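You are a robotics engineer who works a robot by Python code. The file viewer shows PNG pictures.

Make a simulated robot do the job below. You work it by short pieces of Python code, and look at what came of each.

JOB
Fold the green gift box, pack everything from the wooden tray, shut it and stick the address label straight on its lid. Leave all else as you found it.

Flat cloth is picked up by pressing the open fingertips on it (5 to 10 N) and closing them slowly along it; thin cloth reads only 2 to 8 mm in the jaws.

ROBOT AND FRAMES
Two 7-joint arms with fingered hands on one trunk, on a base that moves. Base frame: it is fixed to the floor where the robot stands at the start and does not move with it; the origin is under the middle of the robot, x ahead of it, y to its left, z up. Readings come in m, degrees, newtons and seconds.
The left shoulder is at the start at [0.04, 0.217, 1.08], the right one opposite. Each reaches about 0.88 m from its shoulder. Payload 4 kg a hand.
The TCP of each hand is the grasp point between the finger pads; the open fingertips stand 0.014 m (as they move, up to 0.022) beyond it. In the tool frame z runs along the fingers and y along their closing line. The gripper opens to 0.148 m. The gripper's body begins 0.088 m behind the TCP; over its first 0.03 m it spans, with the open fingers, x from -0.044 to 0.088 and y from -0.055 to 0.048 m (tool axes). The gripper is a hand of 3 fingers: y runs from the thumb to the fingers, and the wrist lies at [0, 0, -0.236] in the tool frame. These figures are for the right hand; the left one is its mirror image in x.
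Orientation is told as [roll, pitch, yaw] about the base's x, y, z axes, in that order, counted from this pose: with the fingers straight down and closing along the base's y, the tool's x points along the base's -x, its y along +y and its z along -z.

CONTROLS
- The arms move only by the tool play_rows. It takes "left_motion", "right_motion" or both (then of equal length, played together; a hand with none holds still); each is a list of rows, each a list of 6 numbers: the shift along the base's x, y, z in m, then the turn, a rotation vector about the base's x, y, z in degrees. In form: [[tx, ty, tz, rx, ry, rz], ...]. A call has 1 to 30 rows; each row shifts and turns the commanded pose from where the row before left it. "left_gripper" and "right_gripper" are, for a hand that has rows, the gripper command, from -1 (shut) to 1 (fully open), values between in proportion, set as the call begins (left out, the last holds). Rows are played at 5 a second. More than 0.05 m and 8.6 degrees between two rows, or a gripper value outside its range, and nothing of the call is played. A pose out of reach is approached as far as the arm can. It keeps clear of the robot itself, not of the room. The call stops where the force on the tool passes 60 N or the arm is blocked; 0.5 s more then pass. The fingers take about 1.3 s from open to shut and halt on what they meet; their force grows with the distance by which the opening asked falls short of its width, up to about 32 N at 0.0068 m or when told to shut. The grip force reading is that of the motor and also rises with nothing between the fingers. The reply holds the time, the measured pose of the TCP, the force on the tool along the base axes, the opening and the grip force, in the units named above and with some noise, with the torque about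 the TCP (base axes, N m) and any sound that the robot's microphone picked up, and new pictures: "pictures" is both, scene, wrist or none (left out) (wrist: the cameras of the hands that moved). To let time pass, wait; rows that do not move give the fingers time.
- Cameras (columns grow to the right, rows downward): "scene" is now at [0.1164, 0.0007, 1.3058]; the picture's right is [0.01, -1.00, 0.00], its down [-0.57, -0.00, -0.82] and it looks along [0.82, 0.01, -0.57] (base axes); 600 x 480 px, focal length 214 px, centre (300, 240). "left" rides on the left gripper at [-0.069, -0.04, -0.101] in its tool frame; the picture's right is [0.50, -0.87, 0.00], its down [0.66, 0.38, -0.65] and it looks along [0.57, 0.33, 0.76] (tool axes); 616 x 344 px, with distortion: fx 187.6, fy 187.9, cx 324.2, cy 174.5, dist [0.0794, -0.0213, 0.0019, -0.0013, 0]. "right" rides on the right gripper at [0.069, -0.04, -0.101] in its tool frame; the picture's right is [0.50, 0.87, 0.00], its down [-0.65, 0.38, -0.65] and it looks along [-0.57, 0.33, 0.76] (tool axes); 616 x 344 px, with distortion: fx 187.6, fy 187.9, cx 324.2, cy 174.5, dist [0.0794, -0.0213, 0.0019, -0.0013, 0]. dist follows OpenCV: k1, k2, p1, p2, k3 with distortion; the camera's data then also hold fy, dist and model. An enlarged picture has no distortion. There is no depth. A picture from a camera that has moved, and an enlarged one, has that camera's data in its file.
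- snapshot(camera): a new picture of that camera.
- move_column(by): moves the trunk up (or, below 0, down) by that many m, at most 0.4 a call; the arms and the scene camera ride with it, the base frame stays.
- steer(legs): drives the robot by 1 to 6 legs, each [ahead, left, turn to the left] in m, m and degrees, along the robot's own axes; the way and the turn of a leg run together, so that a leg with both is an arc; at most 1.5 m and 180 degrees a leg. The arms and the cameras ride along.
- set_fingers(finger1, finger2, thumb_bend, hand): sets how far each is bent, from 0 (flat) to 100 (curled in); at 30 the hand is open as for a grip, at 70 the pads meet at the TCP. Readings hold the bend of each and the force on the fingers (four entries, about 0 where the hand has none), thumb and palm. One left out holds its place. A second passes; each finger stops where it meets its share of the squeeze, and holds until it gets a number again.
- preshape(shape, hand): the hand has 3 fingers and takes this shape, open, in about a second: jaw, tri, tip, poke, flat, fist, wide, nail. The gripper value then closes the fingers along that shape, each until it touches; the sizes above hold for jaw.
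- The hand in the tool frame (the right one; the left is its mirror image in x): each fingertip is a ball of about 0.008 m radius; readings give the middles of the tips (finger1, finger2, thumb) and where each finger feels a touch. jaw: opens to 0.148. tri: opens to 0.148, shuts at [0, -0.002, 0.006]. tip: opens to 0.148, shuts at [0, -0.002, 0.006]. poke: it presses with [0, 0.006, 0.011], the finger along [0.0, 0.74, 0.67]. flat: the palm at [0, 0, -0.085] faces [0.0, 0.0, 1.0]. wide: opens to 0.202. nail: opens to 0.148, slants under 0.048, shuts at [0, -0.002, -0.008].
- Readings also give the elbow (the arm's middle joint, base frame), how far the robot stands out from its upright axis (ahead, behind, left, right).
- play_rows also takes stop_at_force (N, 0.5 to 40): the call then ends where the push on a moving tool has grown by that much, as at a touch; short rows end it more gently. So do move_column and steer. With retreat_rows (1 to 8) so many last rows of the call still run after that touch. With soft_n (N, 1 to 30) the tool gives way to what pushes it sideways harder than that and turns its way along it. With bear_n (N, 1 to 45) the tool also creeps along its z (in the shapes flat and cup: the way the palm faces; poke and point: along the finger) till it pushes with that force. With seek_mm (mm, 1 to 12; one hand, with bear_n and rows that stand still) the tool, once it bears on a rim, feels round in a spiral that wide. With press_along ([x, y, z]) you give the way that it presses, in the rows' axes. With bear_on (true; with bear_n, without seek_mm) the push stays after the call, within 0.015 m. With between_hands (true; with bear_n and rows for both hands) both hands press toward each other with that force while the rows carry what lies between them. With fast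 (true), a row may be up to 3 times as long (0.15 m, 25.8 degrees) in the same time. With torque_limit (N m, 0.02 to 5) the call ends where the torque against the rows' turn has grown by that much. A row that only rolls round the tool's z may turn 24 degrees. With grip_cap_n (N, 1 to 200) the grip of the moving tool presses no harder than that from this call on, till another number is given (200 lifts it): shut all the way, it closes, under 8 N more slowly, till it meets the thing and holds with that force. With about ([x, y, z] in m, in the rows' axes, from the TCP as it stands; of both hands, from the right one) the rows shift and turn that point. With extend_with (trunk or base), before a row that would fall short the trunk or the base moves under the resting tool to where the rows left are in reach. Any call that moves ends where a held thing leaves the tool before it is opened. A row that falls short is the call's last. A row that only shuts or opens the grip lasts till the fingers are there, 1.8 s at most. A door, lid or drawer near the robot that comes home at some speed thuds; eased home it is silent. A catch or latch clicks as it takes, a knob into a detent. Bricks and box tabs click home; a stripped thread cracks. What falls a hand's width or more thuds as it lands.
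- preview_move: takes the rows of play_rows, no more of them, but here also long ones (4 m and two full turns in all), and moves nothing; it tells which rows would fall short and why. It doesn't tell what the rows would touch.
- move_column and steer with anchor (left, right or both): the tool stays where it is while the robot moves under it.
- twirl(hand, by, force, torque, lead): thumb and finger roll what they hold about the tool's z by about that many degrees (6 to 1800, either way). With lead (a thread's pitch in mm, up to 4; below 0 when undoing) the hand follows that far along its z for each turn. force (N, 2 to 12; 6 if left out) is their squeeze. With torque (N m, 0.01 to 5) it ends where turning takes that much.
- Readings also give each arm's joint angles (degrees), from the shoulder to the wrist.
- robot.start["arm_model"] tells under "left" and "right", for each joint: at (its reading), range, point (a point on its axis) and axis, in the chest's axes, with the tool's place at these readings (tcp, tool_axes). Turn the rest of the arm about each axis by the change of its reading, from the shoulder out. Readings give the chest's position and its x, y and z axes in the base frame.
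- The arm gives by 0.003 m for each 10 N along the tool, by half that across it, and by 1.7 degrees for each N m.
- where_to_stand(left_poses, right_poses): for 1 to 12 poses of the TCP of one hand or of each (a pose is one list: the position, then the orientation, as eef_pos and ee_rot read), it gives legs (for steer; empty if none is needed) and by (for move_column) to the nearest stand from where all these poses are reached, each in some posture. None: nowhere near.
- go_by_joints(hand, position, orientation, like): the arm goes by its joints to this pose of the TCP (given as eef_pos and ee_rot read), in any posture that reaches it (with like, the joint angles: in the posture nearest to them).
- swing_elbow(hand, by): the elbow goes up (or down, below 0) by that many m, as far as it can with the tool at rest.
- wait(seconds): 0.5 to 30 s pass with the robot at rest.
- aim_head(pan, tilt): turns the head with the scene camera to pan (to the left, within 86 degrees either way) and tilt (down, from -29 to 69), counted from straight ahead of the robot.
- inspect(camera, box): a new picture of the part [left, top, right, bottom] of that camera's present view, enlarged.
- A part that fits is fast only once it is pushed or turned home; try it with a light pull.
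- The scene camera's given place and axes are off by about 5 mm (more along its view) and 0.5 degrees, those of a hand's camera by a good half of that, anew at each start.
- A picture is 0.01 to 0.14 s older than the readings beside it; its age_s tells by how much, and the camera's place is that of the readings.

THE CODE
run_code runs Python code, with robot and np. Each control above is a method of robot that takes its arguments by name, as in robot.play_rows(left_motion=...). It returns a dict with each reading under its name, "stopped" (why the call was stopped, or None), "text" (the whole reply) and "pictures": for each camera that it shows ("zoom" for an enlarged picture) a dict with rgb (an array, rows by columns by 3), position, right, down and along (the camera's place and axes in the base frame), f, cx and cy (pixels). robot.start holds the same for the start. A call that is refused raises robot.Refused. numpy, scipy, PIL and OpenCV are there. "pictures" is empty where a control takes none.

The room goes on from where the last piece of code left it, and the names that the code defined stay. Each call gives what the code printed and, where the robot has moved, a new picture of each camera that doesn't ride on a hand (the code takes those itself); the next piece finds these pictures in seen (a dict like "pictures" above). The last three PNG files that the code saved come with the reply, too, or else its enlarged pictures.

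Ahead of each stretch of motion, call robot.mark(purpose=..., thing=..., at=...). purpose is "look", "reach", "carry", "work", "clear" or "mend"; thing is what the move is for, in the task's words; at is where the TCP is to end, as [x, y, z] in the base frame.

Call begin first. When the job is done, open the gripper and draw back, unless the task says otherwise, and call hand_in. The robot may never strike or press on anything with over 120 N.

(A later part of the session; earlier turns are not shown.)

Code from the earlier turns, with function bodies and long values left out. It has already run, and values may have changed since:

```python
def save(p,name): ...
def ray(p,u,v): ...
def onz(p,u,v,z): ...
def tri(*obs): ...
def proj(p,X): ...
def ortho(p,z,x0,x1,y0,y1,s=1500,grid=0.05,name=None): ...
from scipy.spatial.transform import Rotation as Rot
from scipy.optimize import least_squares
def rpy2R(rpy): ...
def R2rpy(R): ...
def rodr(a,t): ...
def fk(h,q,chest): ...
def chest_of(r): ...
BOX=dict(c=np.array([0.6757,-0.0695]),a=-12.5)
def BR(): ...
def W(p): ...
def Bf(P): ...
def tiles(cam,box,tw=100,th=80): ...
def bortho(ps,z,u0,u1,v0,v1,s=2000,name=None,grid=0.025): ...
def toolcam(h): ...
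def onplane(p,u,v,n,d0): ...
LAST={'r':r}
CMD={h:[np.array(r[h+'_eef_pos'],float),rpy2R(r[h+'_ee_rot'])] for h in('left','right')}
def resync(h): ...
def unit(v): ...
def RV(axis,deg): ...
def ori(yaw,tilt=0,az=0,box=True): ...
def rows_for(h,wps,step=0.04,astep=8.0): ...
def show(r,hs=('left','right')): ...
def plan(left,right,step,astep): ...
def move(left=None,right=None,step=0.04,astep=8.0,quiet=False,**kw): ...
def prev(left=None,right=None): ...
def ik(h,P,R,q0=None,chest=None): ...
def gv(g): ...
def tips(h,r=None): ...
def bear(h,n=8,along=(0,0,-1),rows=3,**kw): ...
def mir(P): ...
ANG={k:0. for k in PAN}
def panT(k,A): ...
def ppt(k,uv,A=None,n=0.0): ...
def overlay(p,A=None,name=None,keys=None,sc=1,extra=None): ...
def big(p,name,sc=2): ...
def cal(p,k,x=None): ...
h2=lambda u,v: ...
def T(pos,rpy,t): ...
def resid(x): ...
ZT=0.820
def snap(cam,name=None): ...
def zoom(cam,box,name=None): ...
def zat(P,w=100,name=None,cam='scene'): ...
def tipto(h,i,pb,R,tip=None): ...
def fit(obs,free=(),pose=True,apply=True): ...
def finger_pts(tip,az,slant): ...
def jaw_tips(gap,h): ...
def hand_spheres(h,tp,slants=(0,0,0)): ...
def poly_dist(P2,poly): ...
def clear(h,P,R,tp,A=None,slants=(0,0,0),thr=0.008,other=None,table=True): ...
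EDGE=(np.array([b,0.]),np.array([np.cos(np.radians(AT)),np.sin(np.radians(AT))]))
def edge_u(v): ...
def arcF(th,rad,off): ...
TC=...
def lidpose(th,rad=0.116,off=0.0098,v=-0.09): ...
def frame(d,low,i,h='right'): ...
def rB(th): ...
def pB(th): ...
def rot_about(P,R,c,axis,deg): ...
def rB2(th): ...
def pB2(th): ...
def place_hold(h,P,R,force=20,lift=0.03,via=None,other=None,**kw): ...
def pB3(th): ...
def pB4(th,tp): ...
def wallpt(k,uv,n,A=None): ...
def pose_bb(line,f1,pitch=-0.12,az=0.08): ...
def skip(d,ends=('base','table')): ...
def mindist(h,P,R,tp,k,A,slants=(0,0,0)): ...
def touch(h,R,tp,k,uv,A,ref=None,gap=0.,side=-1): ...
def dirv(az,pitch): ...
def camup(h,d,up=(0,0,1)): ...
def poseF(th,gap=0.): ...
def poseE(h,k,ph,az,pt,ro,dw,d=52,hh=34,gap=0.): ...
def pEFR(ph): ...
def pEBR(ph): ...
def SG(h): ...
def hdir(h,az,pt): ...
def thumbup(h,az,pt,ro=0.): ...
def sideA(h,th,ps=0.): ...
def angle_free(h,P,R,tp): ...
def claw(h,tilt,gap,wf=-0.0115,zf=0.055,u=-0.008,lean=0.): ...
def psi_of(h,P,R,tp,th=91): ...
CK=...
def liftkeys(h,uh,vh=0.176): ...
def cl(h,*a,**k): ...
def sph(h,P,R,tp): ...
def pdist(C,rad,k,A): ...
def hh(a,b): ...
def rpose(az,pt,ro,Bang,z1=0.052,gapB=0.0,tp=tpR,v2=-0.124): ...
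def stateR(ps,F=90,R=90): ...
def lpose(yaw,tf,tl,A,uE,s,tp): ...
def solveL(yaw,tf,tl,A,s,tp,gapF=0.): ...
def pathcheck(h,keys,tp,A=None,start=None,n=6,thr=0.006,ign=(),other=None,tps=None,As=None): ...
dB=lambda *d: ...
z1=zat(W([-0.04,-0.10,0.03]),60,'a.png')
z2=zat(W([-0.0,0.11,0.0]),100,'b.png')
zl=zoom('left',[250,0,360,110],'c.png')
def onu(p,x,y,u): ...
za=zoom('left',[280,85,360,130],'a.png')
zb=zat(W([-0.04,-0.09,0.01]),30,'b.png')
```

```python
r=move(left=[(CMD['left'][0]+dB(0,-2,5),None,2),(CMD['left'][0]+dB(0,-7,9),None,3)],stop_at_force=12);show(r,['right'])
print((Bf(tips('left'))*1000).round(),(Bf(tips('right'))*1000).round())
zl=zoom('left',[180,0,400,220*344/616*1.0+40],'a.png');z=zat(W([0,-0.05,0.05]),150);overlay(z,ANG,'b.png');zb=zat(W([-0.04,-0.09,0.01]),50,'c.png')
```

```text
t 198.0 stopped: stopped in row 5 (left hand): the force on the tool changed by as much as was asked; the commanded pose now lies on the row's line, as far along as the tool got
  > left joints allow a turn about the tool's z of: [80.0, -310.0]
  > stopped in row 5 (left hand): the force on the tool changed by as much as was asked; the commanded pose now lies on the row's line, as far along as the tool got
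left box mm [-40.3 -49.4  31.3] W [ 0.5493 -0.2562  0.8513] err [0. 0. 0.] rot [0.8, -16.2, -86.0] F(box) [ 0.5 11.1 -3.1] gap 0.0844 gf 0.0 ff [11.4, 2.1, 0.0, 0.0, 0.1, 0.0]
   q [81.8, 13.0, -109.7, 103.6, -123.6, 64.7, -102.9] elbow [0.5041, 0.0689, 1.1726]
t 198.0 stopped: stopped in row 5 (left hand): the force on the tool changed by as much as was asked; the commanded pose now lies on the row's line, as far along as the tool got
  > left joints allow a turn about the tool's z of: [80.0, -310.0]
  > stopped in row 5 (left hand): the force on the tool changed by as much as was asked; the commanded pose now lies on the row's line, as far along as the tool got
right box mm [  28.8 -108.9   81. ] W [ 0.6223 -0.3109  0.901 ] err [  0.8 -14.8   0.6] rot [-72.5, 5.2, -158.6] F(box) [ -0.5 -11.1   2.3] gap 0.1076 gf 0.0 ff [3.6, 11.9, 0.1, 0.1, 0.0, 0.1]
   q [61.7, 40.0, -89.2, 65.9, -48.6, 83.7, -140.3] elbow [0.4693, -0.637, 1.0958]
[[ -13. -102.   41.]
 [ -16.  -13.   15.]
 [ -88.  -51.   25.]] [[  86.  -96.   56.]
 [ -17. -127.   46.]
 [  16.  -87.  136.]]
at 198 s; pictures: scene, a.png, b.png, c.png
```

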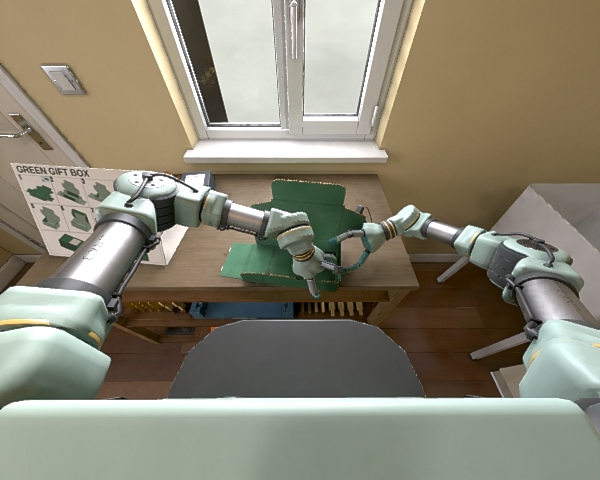

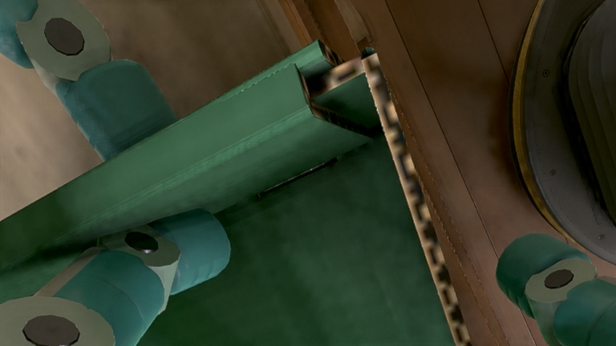

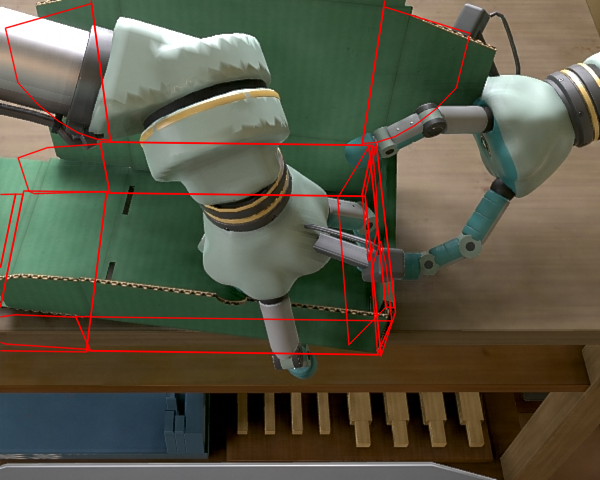

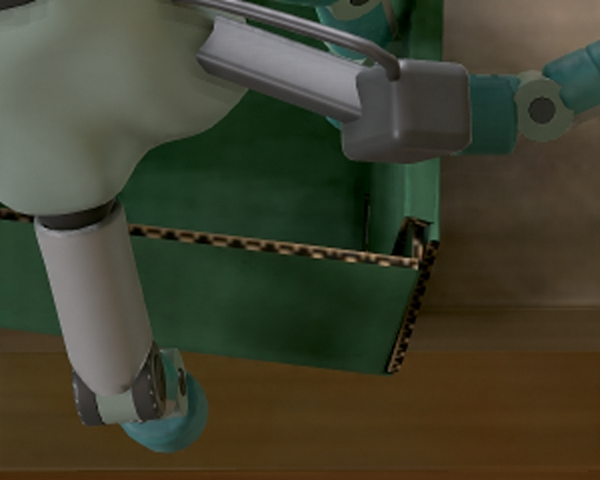

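```python
z1=zat(W([-0.04,-0.09,0.03]),70,'a.png');z2=zat(W([0.02,0.11,0.02]),110,'b.png');zl=zoom('left',[250,40,350,100],'c.png')
print(LAST['r']['text'])
```

```text
time_s: 198.0
left_eef_pos: [0.5493, -0.2562, 0.8513]
left_ee_rot: [0.8, -16.2, -86.0]
left_wrist_force: [-0.3, 11.1, -3.1]
left_ft_torque: [-0.03, 0.1, 0.32]
left_finger_gap: 0.0844
left_grasp_force: 0.0
left_shape: jaw
left_bend: [42.0, 49.0, 48.0]
left_finger forces: [11.4, 2.1, 0.0, 0.0, 0.1, 0.0]
left_fingertips: [[-0.0529, 0.0268, 0.0059], [0.0396, 0.0244, 0.0063], [0.0001, -0.0479, 0.006]]
left_touch: [[-0.068, 0.0303, -0.0113], [0.0428, 0.0197, 0.0149], -]
left_joint angles: [81.8, 13.0, -109.7, 103.6, -123.6, 64.7, -102.9]
left_elbow: [0.5041, 0.0689, 1.1726]
right_eef_pos: [0.6223, -0.3109, 0.901]
right_ee_rot: [-72.5, 5.2, -158.6]
right_wrist_force: [0.3, -11.1, 2.3]
right_ft_torque: [-0.47, 0.08, 0.5]
right_finger_gap: 0.1076
right_grasp_force: 0.0
right_shape: jaw
right_bend: [39.0, 42.0, 41.0]
right_finger forces: [3.6, 11.9, 0.1, 0.1, 0.0, 0.1]
right_fingertips: [[0.0558, 0.0304, 0.0047], [-0.0521, 0.03, 0.0058], [-0.0007, -0.0598, 0.0067]]
right_touch: [[0.0509, 0.03, 0.0068], [-0.0532, 0.0316, 0.0139], -]
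right_joint angles: [61.7, 40.0, -89.2, 65.9, -48.6, 83.7, -140.3]
right_elbow: [0.4693, -0.637, 1.0958]
left joints allow a turn about the tool's z of: [80.0, -310.0]
trunk travel left (down, up): [-0.408, 0.098]
robot x, y, heading: [0.1303, -0.2325, 4.9]
stands out: [0.605, 0.276, 0.332, 0.494]
chest position: [0.1375, -0.2352, 1.2376]
chest axes: [[0.9965, 0.0838, -0.005], [-0.0838, 0.9965, 0.0008], [0.005, -0.0004, 1.0]]
head pan, tilt: [0.1, 51.9]
stopped in row 5 (left hand): the force on the tool changed by as much as was asked; the commanded pose now lies on the row's line, as far along as the tool got
at 198 s; pictures: a.png, b.png, c.png
```

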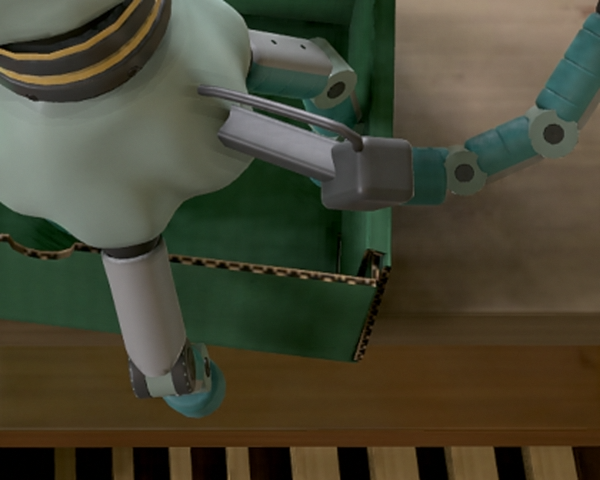

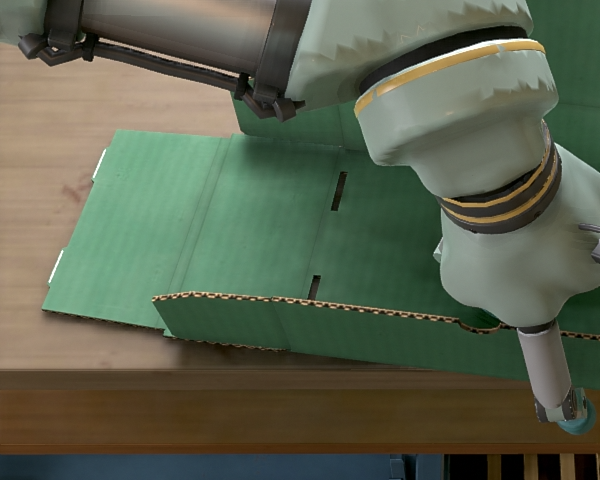

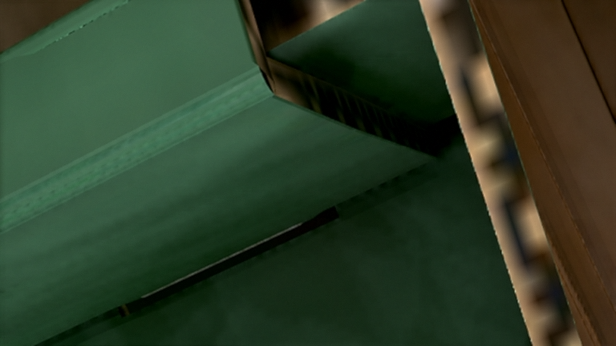

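```python
obs=[(z2,'Li',(-68.5,264),(42,310)),(z2,'Li',(68.5,264),(116,130)),(z2,'L',(-75,186.5),(163,333)),(z2,'L',(75,186.5),(233,134)),(z2,'base',(54,106.7),(343,172)),(z2,'base',(24,106.7),(336,210)),(z2,'base',(-24,106.7),(317,276)),(z1,'base',(-75,-113.5),(355,359)),(z2,'F',(-147,110.5),(279,300)),(z1,'F',(-147,-110.5),(378,283)),(zl,'base',(-54,-105),(338,216)),(zl,'base',(-24,-105),(124,316))]
ANG.update(stateR(180));ANG['F']=85
fit(obs,free=('F',))
def fit6(obs,free=()):
    def f(x):
        A=dict(zip(free,x[6:]));Rr=Rot.from_rotvec(x[3:6],degrees=True).as_matrix();out=[]
        for o in obs:
            p,k,uv,px=o[:4];X=W(Rr@ppt(k,uv,A)[0]+x[:3]/1000);oo,d=ray(p,*px);D=X-oo;out.extend((D-d*(D@d))*1000)
        return np.r_[out,(x-x0)*0.01]
    x0=np.r_[np.zeros(6),[ANG[k] for k in free]];s=least_squares(f,x0);print('shift',s.x[:3].round(1),'rot',s.x[3:6].round(1),dict(zip(free,s.x[6:].round(1))),np.linalg.norm(s.fun[:3*len(obs)].reshape(-1,3),axis=1).round(1));return s.x
fit6(obs,('F','L'))
print((Bf(tips('left'))*1000).round(1),(Bf(tips('right'))*1000).round(1))
```

```text
pose [ 0.6024 -0.2112] -2.77 {'F': 84.2} res mm [0.2 1.2 1.7 1.3 0.5 1.6 0.4 0.6 3.7 0.3 2.6 2.7]
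shift [ 2.7  0.8 -6.4] rot [1.4 0.9 0.3] {'F': np.float64(83.2), 'L': np.float64(-1.0)} [0.6 0.2 1.8 1.  0.3 1.6 0.7 1.  1.7 0.7 2.1 1.6]
[[-17.9 -96.3  40.8]
 [-30.8  -8.5  14.5]
 [-98.1 -54.9  24.9]] [[  79.9  -79.    55.8]
 [ -18.6 -121.9   46. ]
 [   9.6  -78.7  135.7]]
at 198 s; pictures: none, as the robot has not moved
```

```python
robot.mark(purpose='work',thing='top of the right side wall (press the tabs home)',at=[float(x) for x in LAST['r']['right_eef_pos']])
r=robot.set_fingers(thumb_bend=78,hand='right');LAST['r']=r;show(r);print(r['right_bend'],r['right_fingertips'],r.get('right_touch'))
print((Bf(tips('left'))*1000).round(1),(Bf(tips('right'))*1000).round(1))
z1=zat(W([-0.02,-0.09,0.05]),80,'a.png');zl=zoom('left',[250,40,350,100],'c.png');big(snap('left'),'b.png')
```

```text
t 199.5 stopped: None
left box mm [-51.4 -51.7  32. ] W [ 0.5485 -0.2603  0.852 ] err [-0.8 -4.1  0.7] rot [1.3, -17.0, -87.2] F(box) [2.1 5.8 1.2] gap 0.0815 gf 0.0 ff [6.4, 0.1, 0.1, 0.0, 0.0, 0.0]
   q [81.7, 13.1, -109.5, 103.6, -123.5, 63.9, -103.7] elbow [0.5041, 0.0689, 1.1726]
right box mm [ 24.4 -98.   79.7] W [ 0.622  -0.3103  0.8997] err [  0.5 -14.2  -0.7] rot [-72.9, 5.5, -159.0] F(box) [-1.5 -8.1  1.3] gap 0.0476 gf 7.7 ff [4.0, 9.1, 0.0, 0.0, 2.6, 0.0]
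   q [61.3, 40.2, -88.8, 66.5, -48.2, 82.8, -140.1] elbow [0.4661, -0.635, 1.0936]
[40.0, 42.0, 77.0] [[0.0558, 0.0304, 0.0047], [-0.0513, 0.0309, 0.0059], [-0.0006, 0.0028, -0.0007]] [[0.0505, 0.0307, 0.0076], [-0.0527, 0.0295, 0.0136], [-0.0035, 0.0052, -0.0078]]
[[-21.7 -92.1  40. ]
 [-31.4 -10.8  13.7]
 [-98.7 -58.3  25.2]] [[  79.7  -78.5   54.8]
 [ -18.2 -120.6   43.7]
 [  24.7  -99.6   77.2]]
at 200 s; pictures: scene, a.png, c.png, b.png
```

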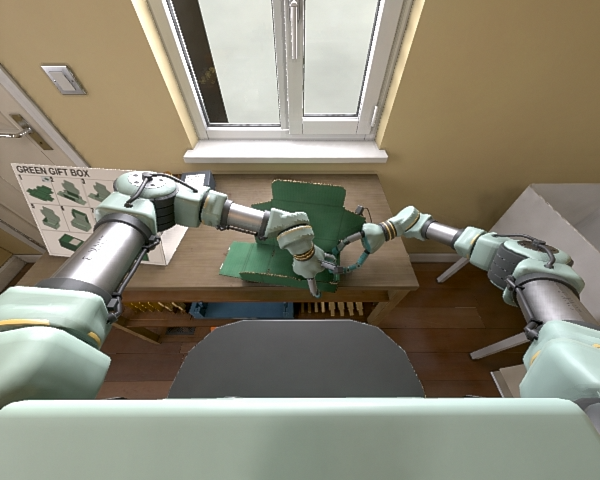

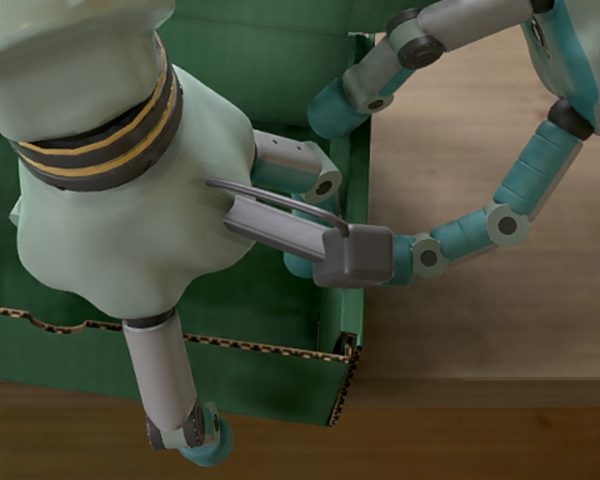

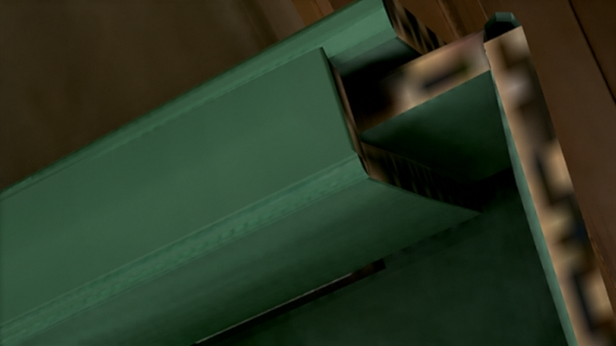

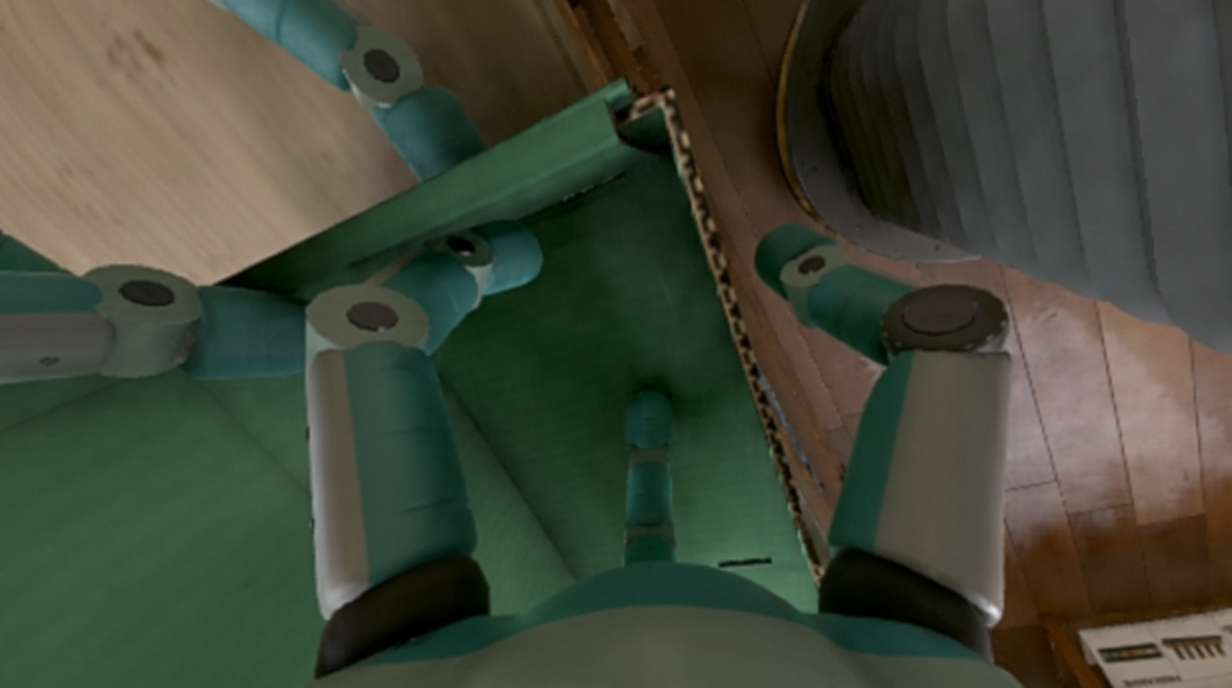

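```python
r=move(right=[(CMD['right'][0]+dB(0,0,-12),None,4)],stop_at_force=18);show(r,['left']);print(r['right_bend'],r['right_fingertips'],r.get('right_touch'))
print((Bf(tips('left'))*1000).round(1),(Bf(tips('right'))*1000).round(1))
z1=zat(W([-0.02,-0.09,0.05]),80,'a.png');zl=zoom('left',[250,40,350,110],'c.png')
```

```text
t 201.3 stopped: None
  > right joints allow a turn about the tool's z of: [340.0, -30.0]
  > heard: click, click
right box mm [ 25.5 -98.5  73.5] W [ 0.6231 -0.3108  0.8935] err [  1.6 -14.7   5.1] rot [-73.0, 5.2, -158.9] F(box) [-1.  -8.8 14.3] gap 0.0463 gf 11.9 ff [3.3, 12.6, 0.1, 0.1, 7.2, 0.0]
   q [60.8, 38.9, -88.9, 63.6, -48.6, 84.9, -141.9] elbow [0.4668, -0.6308, 1.0921]
t 201.3 stopped: None
  > right joints allow a turn about the tool's z of: [340.0, -30.0]
  > heard: click, click
left box mm [-51.6 -52.2  32.2] W [ 0.5483 -0.2608  0.8522] err [-1.  -4.6  0.9] rot [1.3, -17.0, -87.2] F(box) [2.9 4.5 0.9] gap 0.0799 gf 0.1 ff [5.3, 0.1, 0.1, 0.0, 0.0, 0.0]
   q [81.7, 12.9, -109.5, 103.3, -123.3, 63.9, -103.9] elbow [0.5041, 0.0689, 1.1726]
[41.0, 43.0, 73.0] [[0.0553, 0.0282, 0.0068], [-0.0519, 0.0258, 0.0057], [-0.0002, 0.0011, 0.0018]] [[0.049, 0.0276, 0.0085], [-0.0506, 0.0296, 0.0145], [-0.0022, 0.0004, -0.0073]]
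[[-23.1 -90.   39.2]
 [-31.6 -11.3  13.9]
 [-98.9 -58.8  25.4]] [[  79.   -76.7   49.7]
 [ -18.7 -120.4   42.6]
 [  24.9  -97.2   71.9]]
at 201 s; pictures: scene, a.png, c.png
```

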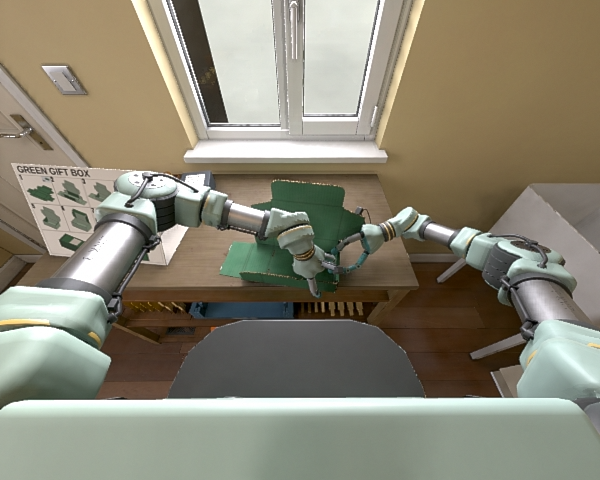

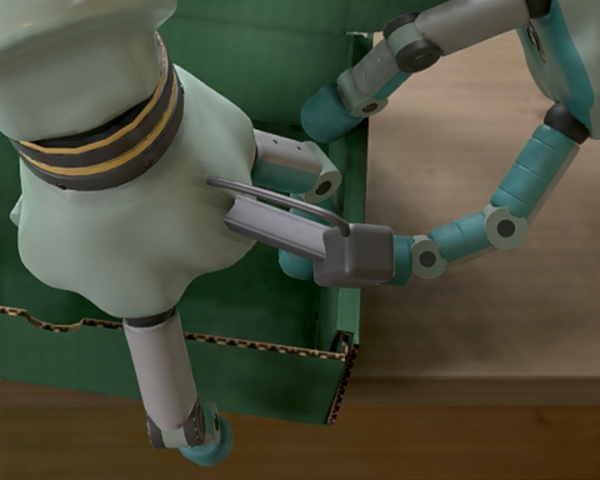

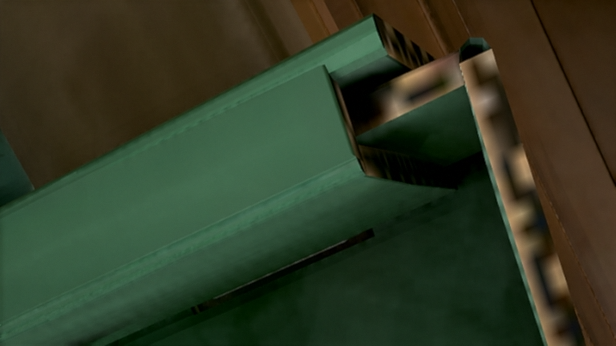

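```python
print(TC,CK,EDGE)
ANG.update(R=90,Rs=90,Ri=90,eFR=90,eBR=90,F=85,B=90)
z=zat(W([0.03,0.03,0.08]),200);overlay(z,ANG,'a.png');overlay(snap('right'),ANG,'b.png',sc=2)
print([round(edge_u(v)*1000) for v in(-0.113,0,0.113,0.176,0.264)])
```

```text
{'left': array([[-0.0046,  0.0028,  0.0064],
       [ 0.005 ,  0.0029,  0.0062],
       [-0.0003, -0.0057,  0.005 ]]), 'right': array([[ 0.0046,  0.0028,  0.0064],
       [-0.005 ,  0.0029,  0.0062],
       [ 0.    , -0.0057,  0.005 ]])} [(80, 0.086, 0.054, 0), (65, 0.086, 0.054, 0), (50, 0.086, 0.054, 3), (35, 0.086, 0.054, 6), (20, 0.086, 0.054, 8), (10, 0.075, 0.052, 9), (4, 0.058, 0.046, 9), (0, 0.042, 0.038, 9), (0, 0.026, 0.033, 9), (0, 0.011, 0.032, 9)] (array([0.5136, 0.    ]), array([0.9965, 0.0838]))
[-56, -71, -86, -95, -106]
at 201 s; pictures: a.png, b.png
```

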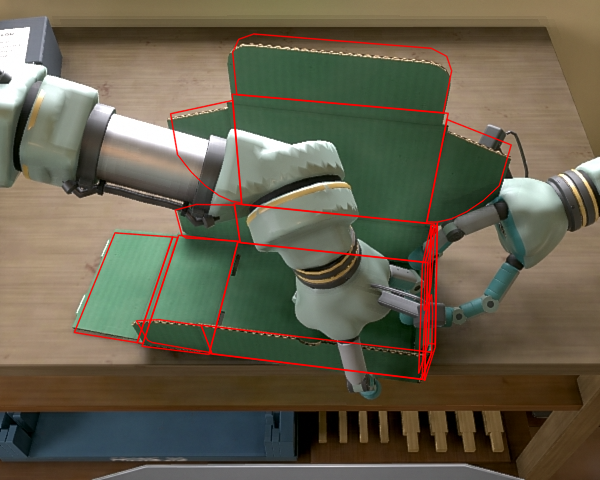

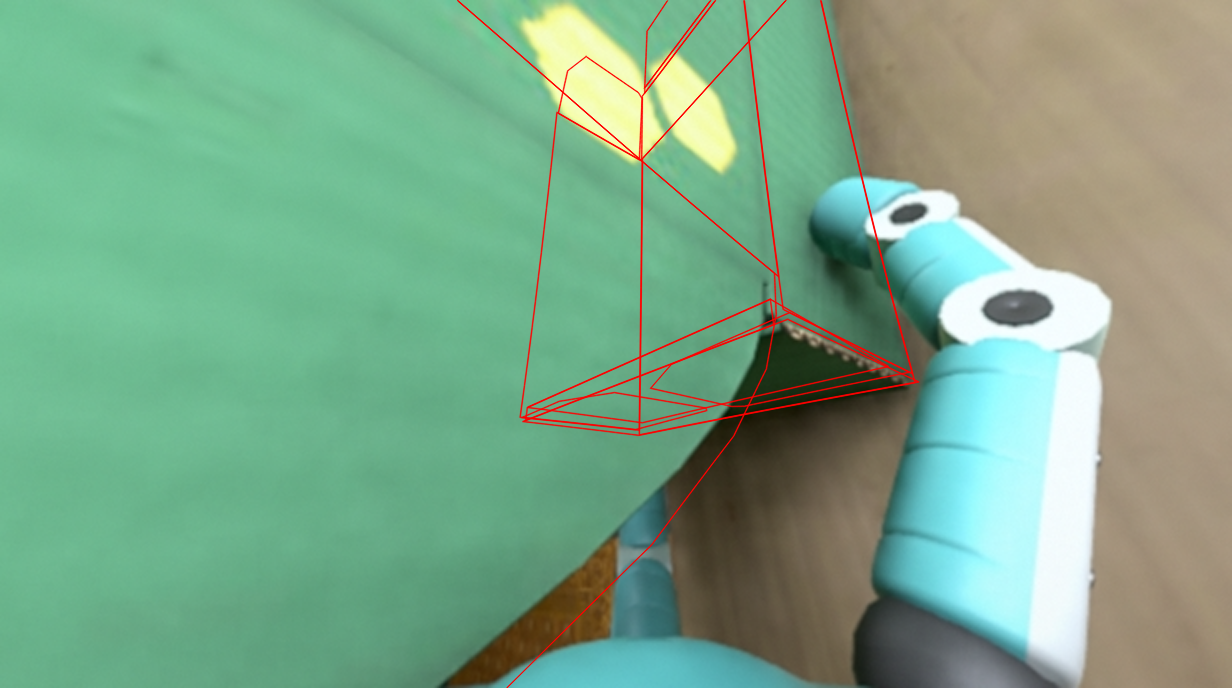

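```python
resync('left');Pl,Rl=CMD['left'];tl_=jaw_tips(0.08,'left')
Pc=W([-0.0655,0.055,0.018])-Rl@tl_[1]
piv=W([0.0,-0.112,0]);Rz=RV([0,0,1],10.5)
Pe=piv+Rz@(Pc-piv);Re=Rz@Rl
Pm=piv+RV([0,0,1],5)@(Pc-piv)
way=[(Pl+dB(-4,22,4),Rl,1),(Pc+dB(6,-6,0),Rl,2),(Pm,RV([0,0,1],5)@Rl,3),(Pe,Re,3)]
pathcheck('left',way[:2]+[(Pc,Rl)],tl_,thr=0.006)
robot.mark(purpose='work',thing='box (turn it square so the left side wall overhangs)',at=[float(x) for x in Pe])
r=move(left=way);show(r,['right'])
z1=zat(W([-0.04,-0.09,0.03]),80,'a.png');z2=zat(W([-0.02,0.12,0.02]),130,'b.png');big(snap('left'),'c.png')
```

```text
0 tips [[-28, -69, 43], [-35, 10, 19], [-103, -37, 29]] {'f2tip-base': 5}  q [82, 16, -110, 105, -123, 63, -105] e 0.0
1 tips [[-52, -30, 42], [-59, 49, 18], [-127, 2, 29]] {}  q [82, 23, -112, 113, -126, 63, -103] e 0.0
2 tips [[-58, -24, 42], [-65, 55, 18], [-133, 8, 29]] {'f22-F': 1, 'f23-F': 1, 'f2tip-F': 1}  q [82, 24, -112, 115, -127, 63, -103] e 0.0
t 203.8 stopped: None
  > left joints allow a turn about the tool's z of: [140.0, -290.0]
left box mm [-104.6   -5.9   37.7] W [ 0.4976 -0.212   0.8577] err [ 2.7 -2.9  2.3] rot [2.0, -16.7, -78.3] F(box) [ 6.5 -0.3  3.1] gap 0.0808 gf 0.1 ff [0.1, 7.2, 0.0, 0.0, 0.0, 0.1]
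   q [80.7, 21.1, -110.8, 120.7, -139.1, 70.1, -84.4] elbow [0.4841, 0.1186, 1.1723]
t 203.8 stopped: None
  > left joints allow a turn about the tool's z of: [140.0, -290.0]
right box mm [ 21.6 -91.7  71.4] W [ 0.6195 -0.3038  0.8914] err [-2.  -7.7  3. ] rot [-73.0, 5.1, -158.3] F(box) [-5.1  1.7  8.4] gap 0.0457 gf 13.5 ff [0.2, 12.2, 0.0, 0.0, 14.4, 0.0]
   q [60.6, 38.4, -89.0, 63.8, -48.7, 84.5, -141.9] elbow [0.4688, -0.6253, 1.0911]
at 204 s; pictures: scene, a.png, b.png, c.png
```

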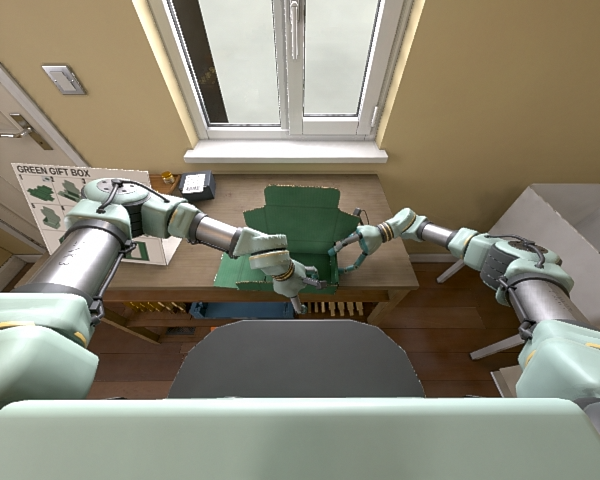

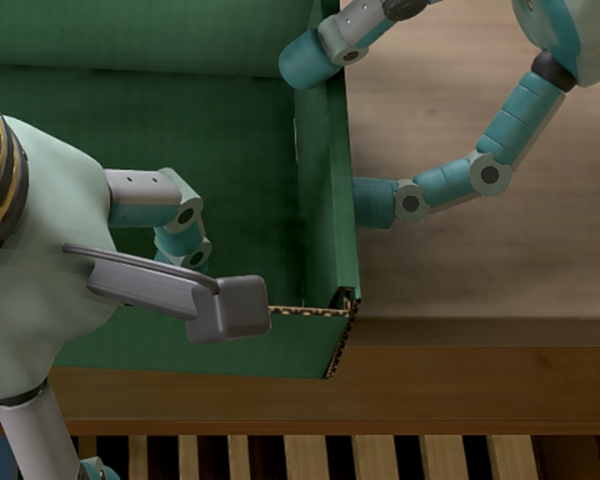

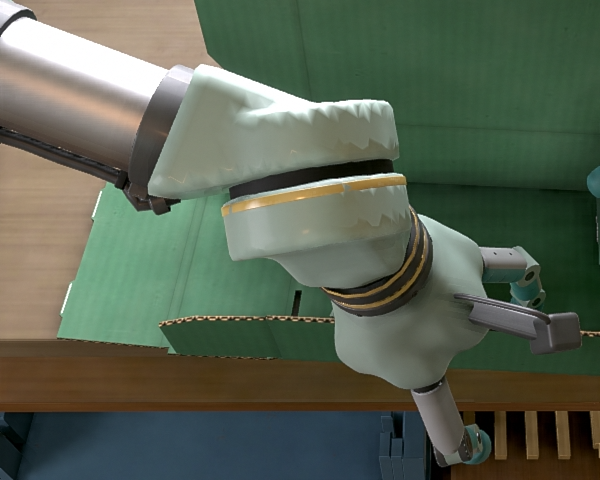

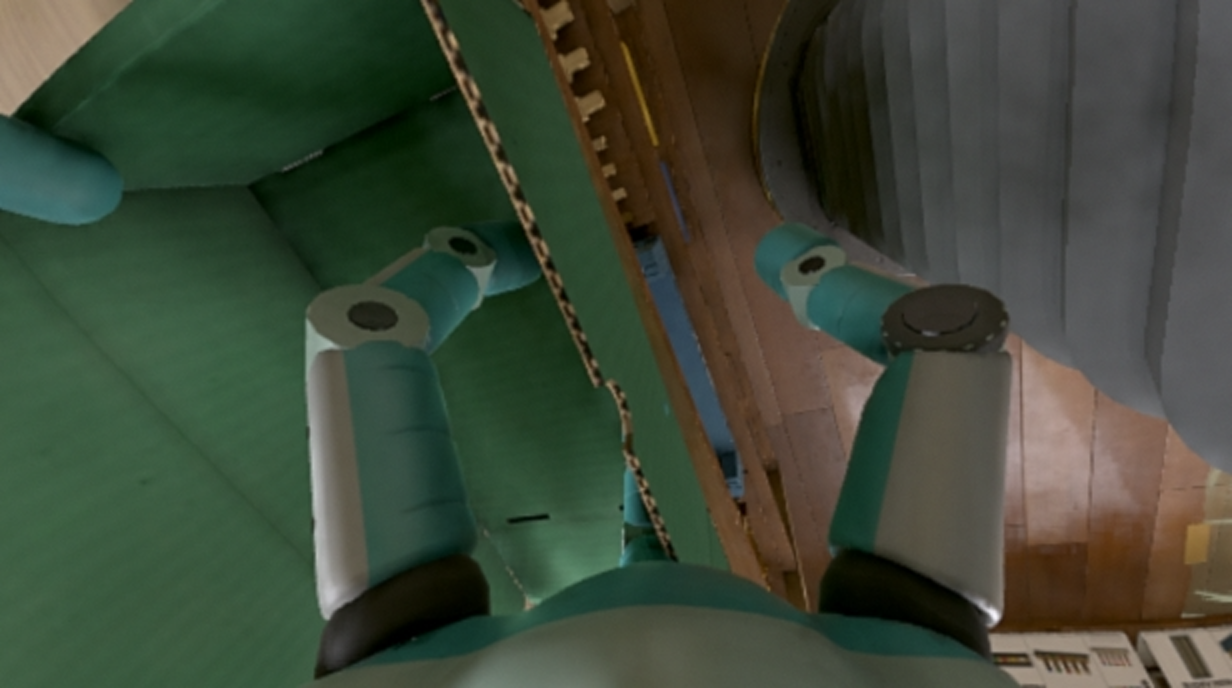

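```python
obs=[(z2,'Li',(-68.5,264),(57,337)),(z2,'L',(-75,186.5),(167,351)),(z2,'base',(-24,106.7),(298,291)),(z1,'base',(-75,-113.5),(327,377)),(z2,'F',(-147,110.5),(271,318)),(z1,'F',(-147,-110.5),(349,313)),(z1,'base',(54,-105),(294,117)),(z1,'R',(-75,-186.5),(359,301))]
fit(obs,free=('F',))
print([round(edge_u(v)*1000) for v in(-0.113,0,0.113,0.176,0.264)])
print((Bf(tips('left'))*1000).round(1),(Bf(tips('right'))*1000).round(1))
z=zat(W([0.03,0.03,0.08]),200);overlay(z,ANG,'a.png',sc=2)
```

```text
pose [ 0.584  -0.1996] 1.44 {'F': 84.5} res mm [1.8 2.4 1.2 1.3 4.1 0.9 2.2 2.1]
[-47, -54, -60, -64, -69]
[[ -55.4  -46.5   44. ]
 [ -67.1   32.1   20.7]
 [-133.2  -20.7   30.3]] [[  83.6  -89.6   46.5]
 [  -8.8 -122.9   38.5]
 [  30.1  -98.    74.3]]
at 204 s; pictures: a.png
```

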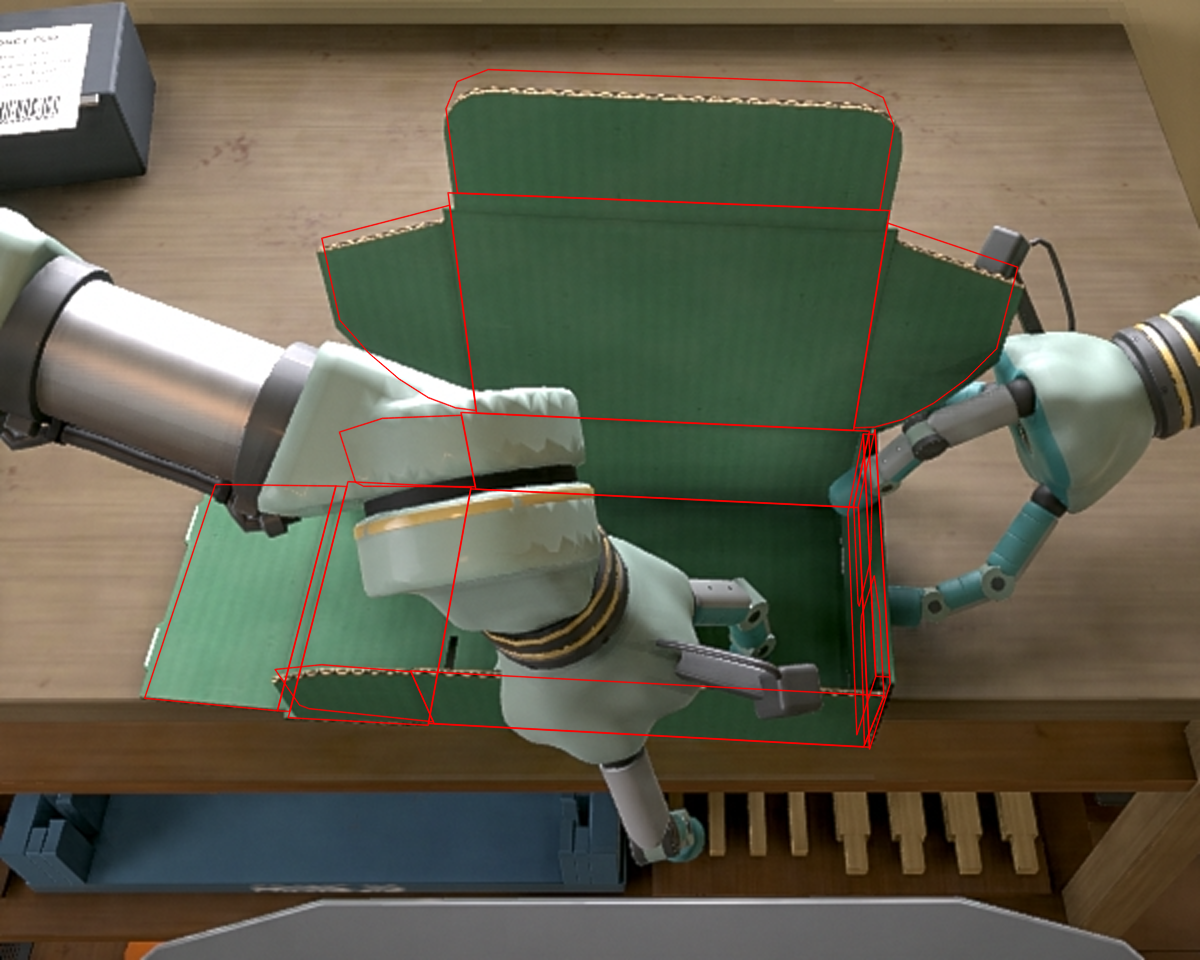

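```python
C0=np.array([0.570,0.245,0.822]);Cu=unit(np.array([0.733,0.251,1.079])-C0);Cl=np.linalg.norm(np.array([0.733,0.251,1.079])-C0);Cv=unit(np.array([-0.04,1,0.])-Cu*(Cu@np.array([-0.04,1,0.])))
def card_d(X):
    D=np.atleast_2d(X)-C0;a=np.clip(D@Cu,0,Cl);b=np.clip(D@Cv,0,0.45);return np.linalg.norm(D-a[:,None]*Cu-b[:,None]*Cv,axis=1)
def armpts(h,P,R,q0=None,chest=None):
    q,e,pts=ik(h,P,R,q0,chest);wr=P-R[:,2]*0.236;el=pts[3]
    return q,e,np.array([wr+(el-wr)*t for t in np.linspace(0,1,10)]),np.array([pts[1]+(el-pts[1])*t for t in np.linspace(0,1,8)])
def cardclear(h,P,R,tp,q0=None,chest=None):
    q,e,fa,ua=armpts(h,P,R,q0,chest);n,C,rad=sph(h,P,R,tp)
    return int(1000*min((card_d(C)-rad).min(),card_d(fa).min()-0.065,card_d(ua).min()-0.07)),q,e
sav=dict(BOX);BOX.update(c=np.array([0.576,-0.1996]),a=4.0);ANG.update(B=86,lid=-5,F=84.5,eFL=3,eBL=3)
def pEFL(ph): return poseE('left','eFL',ph,-np.interp(ph,[0,60,100,140],[72,78,92,105]),np.interp(ph,[0,140],[-36,-36]),-np.interp(ph,[0,140],[25,35]),np.interp(ph,[0,20,60,100,140],[0,3,3,0,0]),d=50,hh=30)
def pEBL(ph): return poseE('left','eBL',ph,-np.interp(ph,[0,60,100,140],[84,84,80,72]),np.interp(ph,[0,140],[-38,-36]),-np.interp(ph,[0,140],[68,55]),np.interp(ph,[0,20,60,100,140],[0,3,3,0,0]),d=np.interp(ph,[0,40],[55,50]),hh=np.interp(ph,[0,60],[34,30]))
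RH=ori(190,25,90);PH=W([-0.008,-0.035,0.0145])
for f,k in((pEFL,'eFL'),(pEBL,'eBL')):
    q=None
    for ph in(0,20,45,70,100,120,138):
        P,R,A=f(ph);
        if k=='eBL':A['eFL']=75
        cc,q,e=cardclear('left',P,R,TC['left'],q)
        print(k,ph,(Bf(P)*1000).round(),{a:b for a,b in clear('left',P,R,TC['left'],A,thr=0.006).items() if not a.endswith(k) or b<1},'card',cc,q.round(),round(e,4),hh(sph('left',P,R,TC['left']),sph('right',PH,RH,TC['right']))[0])
print(clear('right',PH,RH,TC['right'],thr=0.012),ik('right',PH,RH)[0].round())
BOX.update(sav)
```

```text
eFL 0 [-98. 165.  34.] {} card 197 [ 49.  69. -94. 121. -88.  16. -88.] 0.0 186
eFL 20 [-77. 168.  35.] {} card 175 [  48.   67.  -89.  116.  -78.   22. -100.] 0.0 181
eFL 45 [-52. 162.  37.] {} card 152 [  50.   64.  -87.  111.  -74.   28. -104.] 0.0 168
eFL 70 [-34. 145.  38.] {} card 134 [  52.   59.  -86.  106.  -72.   36. -109.] 0.0 148
eFL 100 [-25. 122.  40.] {} card 119 [  56.   53.  -86.   99.  -70.   48. -119.] 0.0 124
eFL 120 [-25. 104.  40.] {} card 122 [  58.   49.  -87.   95.  -70.   55. -123.] 0.0 107
eFL 138 [-31.  89.  40.] {} card 128 [  60.   45.  -88.   92.  -71.   60. -126.] 0.0 94
eBL 0 [ 98. 170.  38.] {} card 34 [ 53.  43. -67.  71. -81.  69. -91.] 0.0 193
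eBL 20 [ 73. 171.  38.] {} card 46 [ 50.  46. -66.  78. -81.  66. -90.] 0.0 190
eBL 45 [ 50. 162.  37.] {} card 65 [ 47.  48. -66.  85. -82.  62. -88.] 0.0 174
eBL 70 [ 32. 146.  37.] {} card 87 [ 45.  50. -66.  91. -83.  57. -84.] 0.0 154
eBL 100 [ 23. 122.  39.] {} card 117 [ 44.  49. -66.  97. -88.  50. -75.] 0.0 128
eBL 120 [ 24. 103.  39.] {'f21-eFL': -1, 'f22-eFL': -1, 'cam-flL': -4} card 139 [ 43.  48. -66. 100. -95.  45. -65.] 0.0 111
eBL 138 [31. 87. 39.] {'f21-eFL': -7, 'f22-eFL': 6, 'cam-flL': -11} card 154 [  42.   47.  -67.  102. -102.   42.  -56.] 0.0 99
{'f13-base': 4, 'f1tip-base': -3, 'f23-base': 3, 'f2tip-base': -3, 'th3-base': 8, 'thtip-base': 2, 'cam-lid': 11, 'f21-eFR': 11, 'body-eFR': 8, 'body-R': 9, 'f21-Rs': 6, 'body-Rs': 5, 'f21-Ri': 6, 'body-Ri': 6, 'f13-table': 6, 'f1tip-table': -1, 'f23-table': 5, 'f2tip-table': -1, 'th3-table': 10, 'thtip-table': 4} [  58.   32.  -81.  104. -130.   76.  -52.]
at 204 s; pictures: none, as the robot has not moved
```

```python
sav=dict(BOX);BOX.update(c=np.array([0.576,-0.1996]),a=4.0)
res=[]
for az in(-60,-72,-84):
  for pt in(-36,-46,-56):
    for ro in(-100,-80,-55,-30,0,30,55,80):
        m=99;
        for ph in(115,138):
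            P,R,A=poseE('left','eBL',ph,az,pt,ro,0,d=50,hh=36);A['eFL']=75
            c=clear('left',P,R,TC['left'],A,thr=0.03);c={a:b for a,b in c.items() if not a.endswith(('eBL','table'))}
            m=min([m]+list(c.values()))
        n,C,rad=sph('left',P,R,TC['left']);d=pdist(C,rad,'eBL',A)
        q,e,_=ik('left',P,R,[45,50,-66,91,-83,57,-84]);res.append((m,az,pt,ro,n[d.argmin()],q.round().astype(int).tolist(),min(c,key=c.get)))
for x in sorted(res,reverse=True)[:16]: print(x)
BOX.update(sav)
```

```text
(16, -72, -56, 0, 'f1tip', [59, 43, -80, 107, -124, 61, -89], 'f21-eFL')
(15, -60, -56, -100, 'thtip', [39, 37, -53, 113, -148, 83, 13], 'f11-eFL')
(14, -84, -56, 0, 'f1tip', [63, 42, -83, 101, -111, 62, -110], 'body-flL')
(13, -72, -46, 0, 'f1tip', [52, 47, -74, 106, -116, 50, -96], 'f21-eFL')
(13, -84, -46, 0, 'f1tip', [55, 45, -76, 98, -100, 56, -121], 'body-flL')
(9, -60, -56, 30, 'f1tip', [58, 44, -81, 113, -138, 61, -97], 'f21-eFL')
(9, -84, -36, 0, 'f1tip', [46, 45, -67, 94, -89, 54, -136], 'body-flL')
(8, -84, -36, 80, 'f2tip', [91, 36, -141, 94, -147, -27, -90], 'th1-eFL')
(8, -84, -46, 80, 'f2tip', [87, 41, -125, 106, -90, 17, -172], 'th1-eFL')
(8, -84, -56, 80, 'f2tip', [92, 36, -127, 104, -90, 26, -172], 'body-flL')
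(7, -60, -46, -100, 'thtip', [29, 38, -43, 113, -143, 72, 8], 'f11-eFL')
(7, -60, -56, 0, 'f1tip', [54, 43, -75, 113, -139, 66, -72], 'f21-eFL')
(7, -72, -36, 0, 'f1tip', [44, 48, -69, 103, -101, 40, -109], 'f21-eFL')
(7, -84, -56, 30, 'f1tip', [65, 42, -86, 101, -109, 60, -139], 'th1-eFL')
(6, -72, -56, 30, 'f1tip', [62, 44, -85, 107, -122, 57, -117], 'th1-eFL')
(6, -84, -46, -100, 'thtip', [50, 43, -68, 98, -105, 61, -22], 'cam-flL')
at 204 s; pictures: none, as the robot has not moved
```

```python
def pEFL(ph): return poseE('left','eFL',ph,-np.interp(ph,[0,60,100,140],[72,78,92,104]),np.interp(ph,[0,140],[-40,-42]),-np.interp(ph,[0,140],[15,20]),np.interp(ph,[0,20,60,100,140],[0,3,3,0,0]),d=50,hh=32)
def pEBL(ph): return poseE('left','eBL',ph,-np.interp(ph,[0,60,100,140],[84,84,80,74]),np.interp(ph,[0,140],[-42,-50]),-np.interp(ph,[0,60,120],[30,20,0]),np.interp(ph,[0,20,60,100,140],[0,3,3,0,0]),d=np.interp(ph,[0,40],[55,50]),hh=34)
sav=dict(BOX);BOX.update(c=np.array([0.576,-0.1996]),a=4.0)
RH=ori(192,20,90);PH=W([-0.008,-0.025,0.0165])
for f,k in((pEFL,'eFL'),(pEBL,'eBL')):
    q=None
    for ph in(0,20,45,70,100,120,138):
        P,R,A=f(ph);
        if k=='eBL':A['eFL']=75
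        cc,q,e=cardclear('left',P,R,TC['left'],q)
        print(k,ph,(Bf(P)*1000).round(),{a:b for a,b in clear('left',P,R,TC['left'],A,thr=0.008).items() if not a.endswith(k) or b<1},'card',cc,q.round(),round(e,4),hh(sph('left',P,R,TC['left']),sph('right',PH,RH,TC['right']))[0])
print(skip(clear('right',PH,RH,TC['right'],thr=0.015)),ik('right',PH,RH)[0].round())
BOX.update(sav)
# right hand's way out
resync('right');Pr,Rr=CMD['right'];tR=jaw_tips(0.105,'right')
wayR=[(Pr+dB(4,-8,4),Rr,1),(Pr+dB(10,-36,6),Rr,1),(Pr+dB(2,-52,10),Rr,1),(W([0.005,-0.150,0.105]),thumbup('right',100,-35,-5),3)]
pathcheck('right',wayR,tR,thr=0.008)
```

```text
eFL 0 [-99. 165.  36.] {} card 207 [  61.   68. -107.  123. -107.   15.  -75.] 0.0 173
eFL 20 [-77. 168.  38.] {} card 185 [  61.   67. -103.  119.  -90.   20.  -94.] 0.0 167
eFL 45 [-53. 162.  39.] {} card 164 [  62.   63.  -99.  114.  -83.   26. -102.] 0.0 154
eFL 70 [-34. 145.  40.] {} card 148 [  63.   59.  -97.  109.  -78.   33. -110.] 0.0 135
eFL 100 [-25. 121.  43.] {} card 137 [  65.   53.  -96.  102.  -74.   44. -123.] 0.0 110
eFL 120 [-25. 104.  43.] {} card 141 [  66.   49.  -96.   99.  -73.   49. -128.] 0.0 94
eFL 138 [-30.  89.  42.] {} card 147 [  67.   45.  -97.   97.  -73.   53. -131.] 0.0 80
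eBL 0 [ 96. 170.  39.] {} card 48 [  55.   43.  -69.   74.  -85.   68. -124.] 0.0 169
eBL 20 [ 72. 170.  40.] {} card 64 [  53.   47.  -70.   82.  -87.   65. -121.] 0.0 167
eBL 45 [ 52. 163.  41.] {'cam-flL': 3} card 85 [  53.   49.  -70.   89.  -90.   62. -119.] 0.0 161
eBL 70 [ 34. 148.  42.] {} card 113 [  52.   50.  -72.   95.  -95.   59. -115.] 0.0 142
eBL 100 [ 24. 120.  44.] {} card 150 [  53.   49.  -73.  102. -104.   56. -110.] 0.0 110
eBL 120 [ 24. 103.  44.] {} card 168 [  53.   47.  -75.  104. -111.   55. -106.] 0.0 92
eBL 138 [29. 89. 44.] {} card 179 [  54.   45.  -75.  105. -117.   56.  -98.] 0.0 76
{'cam-lid': 13} [  62.   29.  -85.  104. -133.   81.  -51.]
0 tips [[89, -97, 49], [-8, -133, 40], [24, -93, 131]] {'f12-B': 4, 'f13-B': 0, 'f1tip-B': -2, 'f2tip-eFR': 5, 'f12-eBR': 6, 'f13-eBR': 6, 'f2tip-R': 2}  q [61, 38, -89, 61, -49, 87, -143] e 0.0
1 tips [[95, -125, 51], [-2, -161, 42], [30, -121, 133]] {'f13-B': 4, 'f1tip-B': 2, 'f13-eBR': 7, 'f1tip-eBR': 6}  q [62, 39, -90, 57, -50, 93, -148] e 0.0
2 tips [[87, -141, 55], [-10, -177, 46], [22, -137, 137]] {}  q [62, 41, -90, 60, -51, 93, -148] e 0.0
3 tips [[61, -150, 81], [-41, -173, 73], [-7, -112, 151]] {}  q [71, 55, -95, 94, -59, 59, -107] e 0.0
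at 204 s; pictures: none, as the robot has not moved
```

```python
def pEBL(ph): return poseE('left','eBL',ph,-np.interp(ph,[0,60,100,140],[84,84,80,74]),np.interp(ph,[0,140],[-42,-50]),-np.interp(ph,[0,45],[15,0]),np.interp(ph,[0,20,60,100,140],[0,3,3,0,0]),d=np.interp(ph,[0,40],[55,50]),hh=34)
Pl,Rl=CMD['left']
r=move(left=[(Pl+dB(-16,52,0),Rl,4)])
print((Bf(tips('left'))*1000).round(1))
Pl,Rl=CMD['left'];Pr,Rr=CMD['right']
robot.mark(purpose='clear',thing='right side wall and front wall',at=[float(x) for x in wayR[-1][0]])
wayL=[(Pl,Rl,2),(Pl+dB(8,2,12),Rl,1),(Pl+dB(14,14,50),Rl,1),(Pl+dB(12,36,88),Rl,2)]
r=move(left=wayL,right=wayR,right_gripper=gv(0.105))
print((Bf(tips('left'))*1000).round(1),(Bf(tips('right'))*1000).round(1))
z1=zat(W([-0.01,-0.07,0.03]),90,'a.png');z2=zat(W([-0.02,0.14,0.02]),130,'b.png');z3=zat(W([0.07,0.0,0.14]),170,'c.png')
```

```text
t 205.2 stopped: None
  > left joints allow a turn about the tool's z of: [130.0, -300.0]
left box mm [-102.7   39.8   36.8] W [ 0.4803 -0.1624  0.8568] err [ 2.7 -4.9  1.4] rot [2.4, -17.2, -78.6] F(box) [ 8.1 -5.7  3.5] gap 0.0794 gf 0.0 ff [0.1, 10.1, 0.0, 0.0, 0.0, 0.0]
   q [81.0, 29.7, -113.1, 127.3, -142.0, 68.6, -85.4] elbow [0.4651, 0.1665, 1.1729]
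[[ -71.6    3.4   43.6]
 [ -85.5   79.2   20.5]
 [-149.2   29.4   29.1]]
t 207.1 stopped: None
  > left joints allow a turn about the tool's z of: [110.0, -310.0]
  > right joints allow a turn about the tool's z of: [310.0, -70.0]
left box mm [-92.5  79.3 124.4] W [ 0.4895 -0.1227  0.9444] err [ 0.8 -1.5  1. ] rot [1.6, -16.8, -77.5] F(box) [-0.3  0.1 -1.3] gap 0.0807 gf 0.1 ff [0.1, 0.1, 0.0, 0.0, 0.1, 0.0]
   q [93.1, 37.9, -108.8, 133.0, -125.9, 70.8, -93.4] elbow [0.438, 0.2103, 1.2471]
right box mm [   7.1 -152.9  103. ] W [ 0.595  -0.3523  0.923 ] err [ 2.2 -2.8 -2. ] rot [-55.2, 5.1, -166.8] F(box) [ 0.4  0.5 -0.5] gap 0.1269 gf 0.1 ff [0.0, 0.0, 0.0, 0.0, 0.1, 0.0]
   q [71.1, 56.1, -95.6, 96.0, -57.5, 56.0, -107.5] elbow [0.4272, -0.7143, 1.1603]
[[ -60.8   43.4  130.6]
 [ -76.   121.9  106.3]
 [-139.    68.2  117.3]] [[  75.5 -153.9   76. ]
 [ -46.  -179.8   65.3]
 [  -5.1 -114.3  148.8]]
at 208 s; pictures: scene, a.png, b.png, c.png
```

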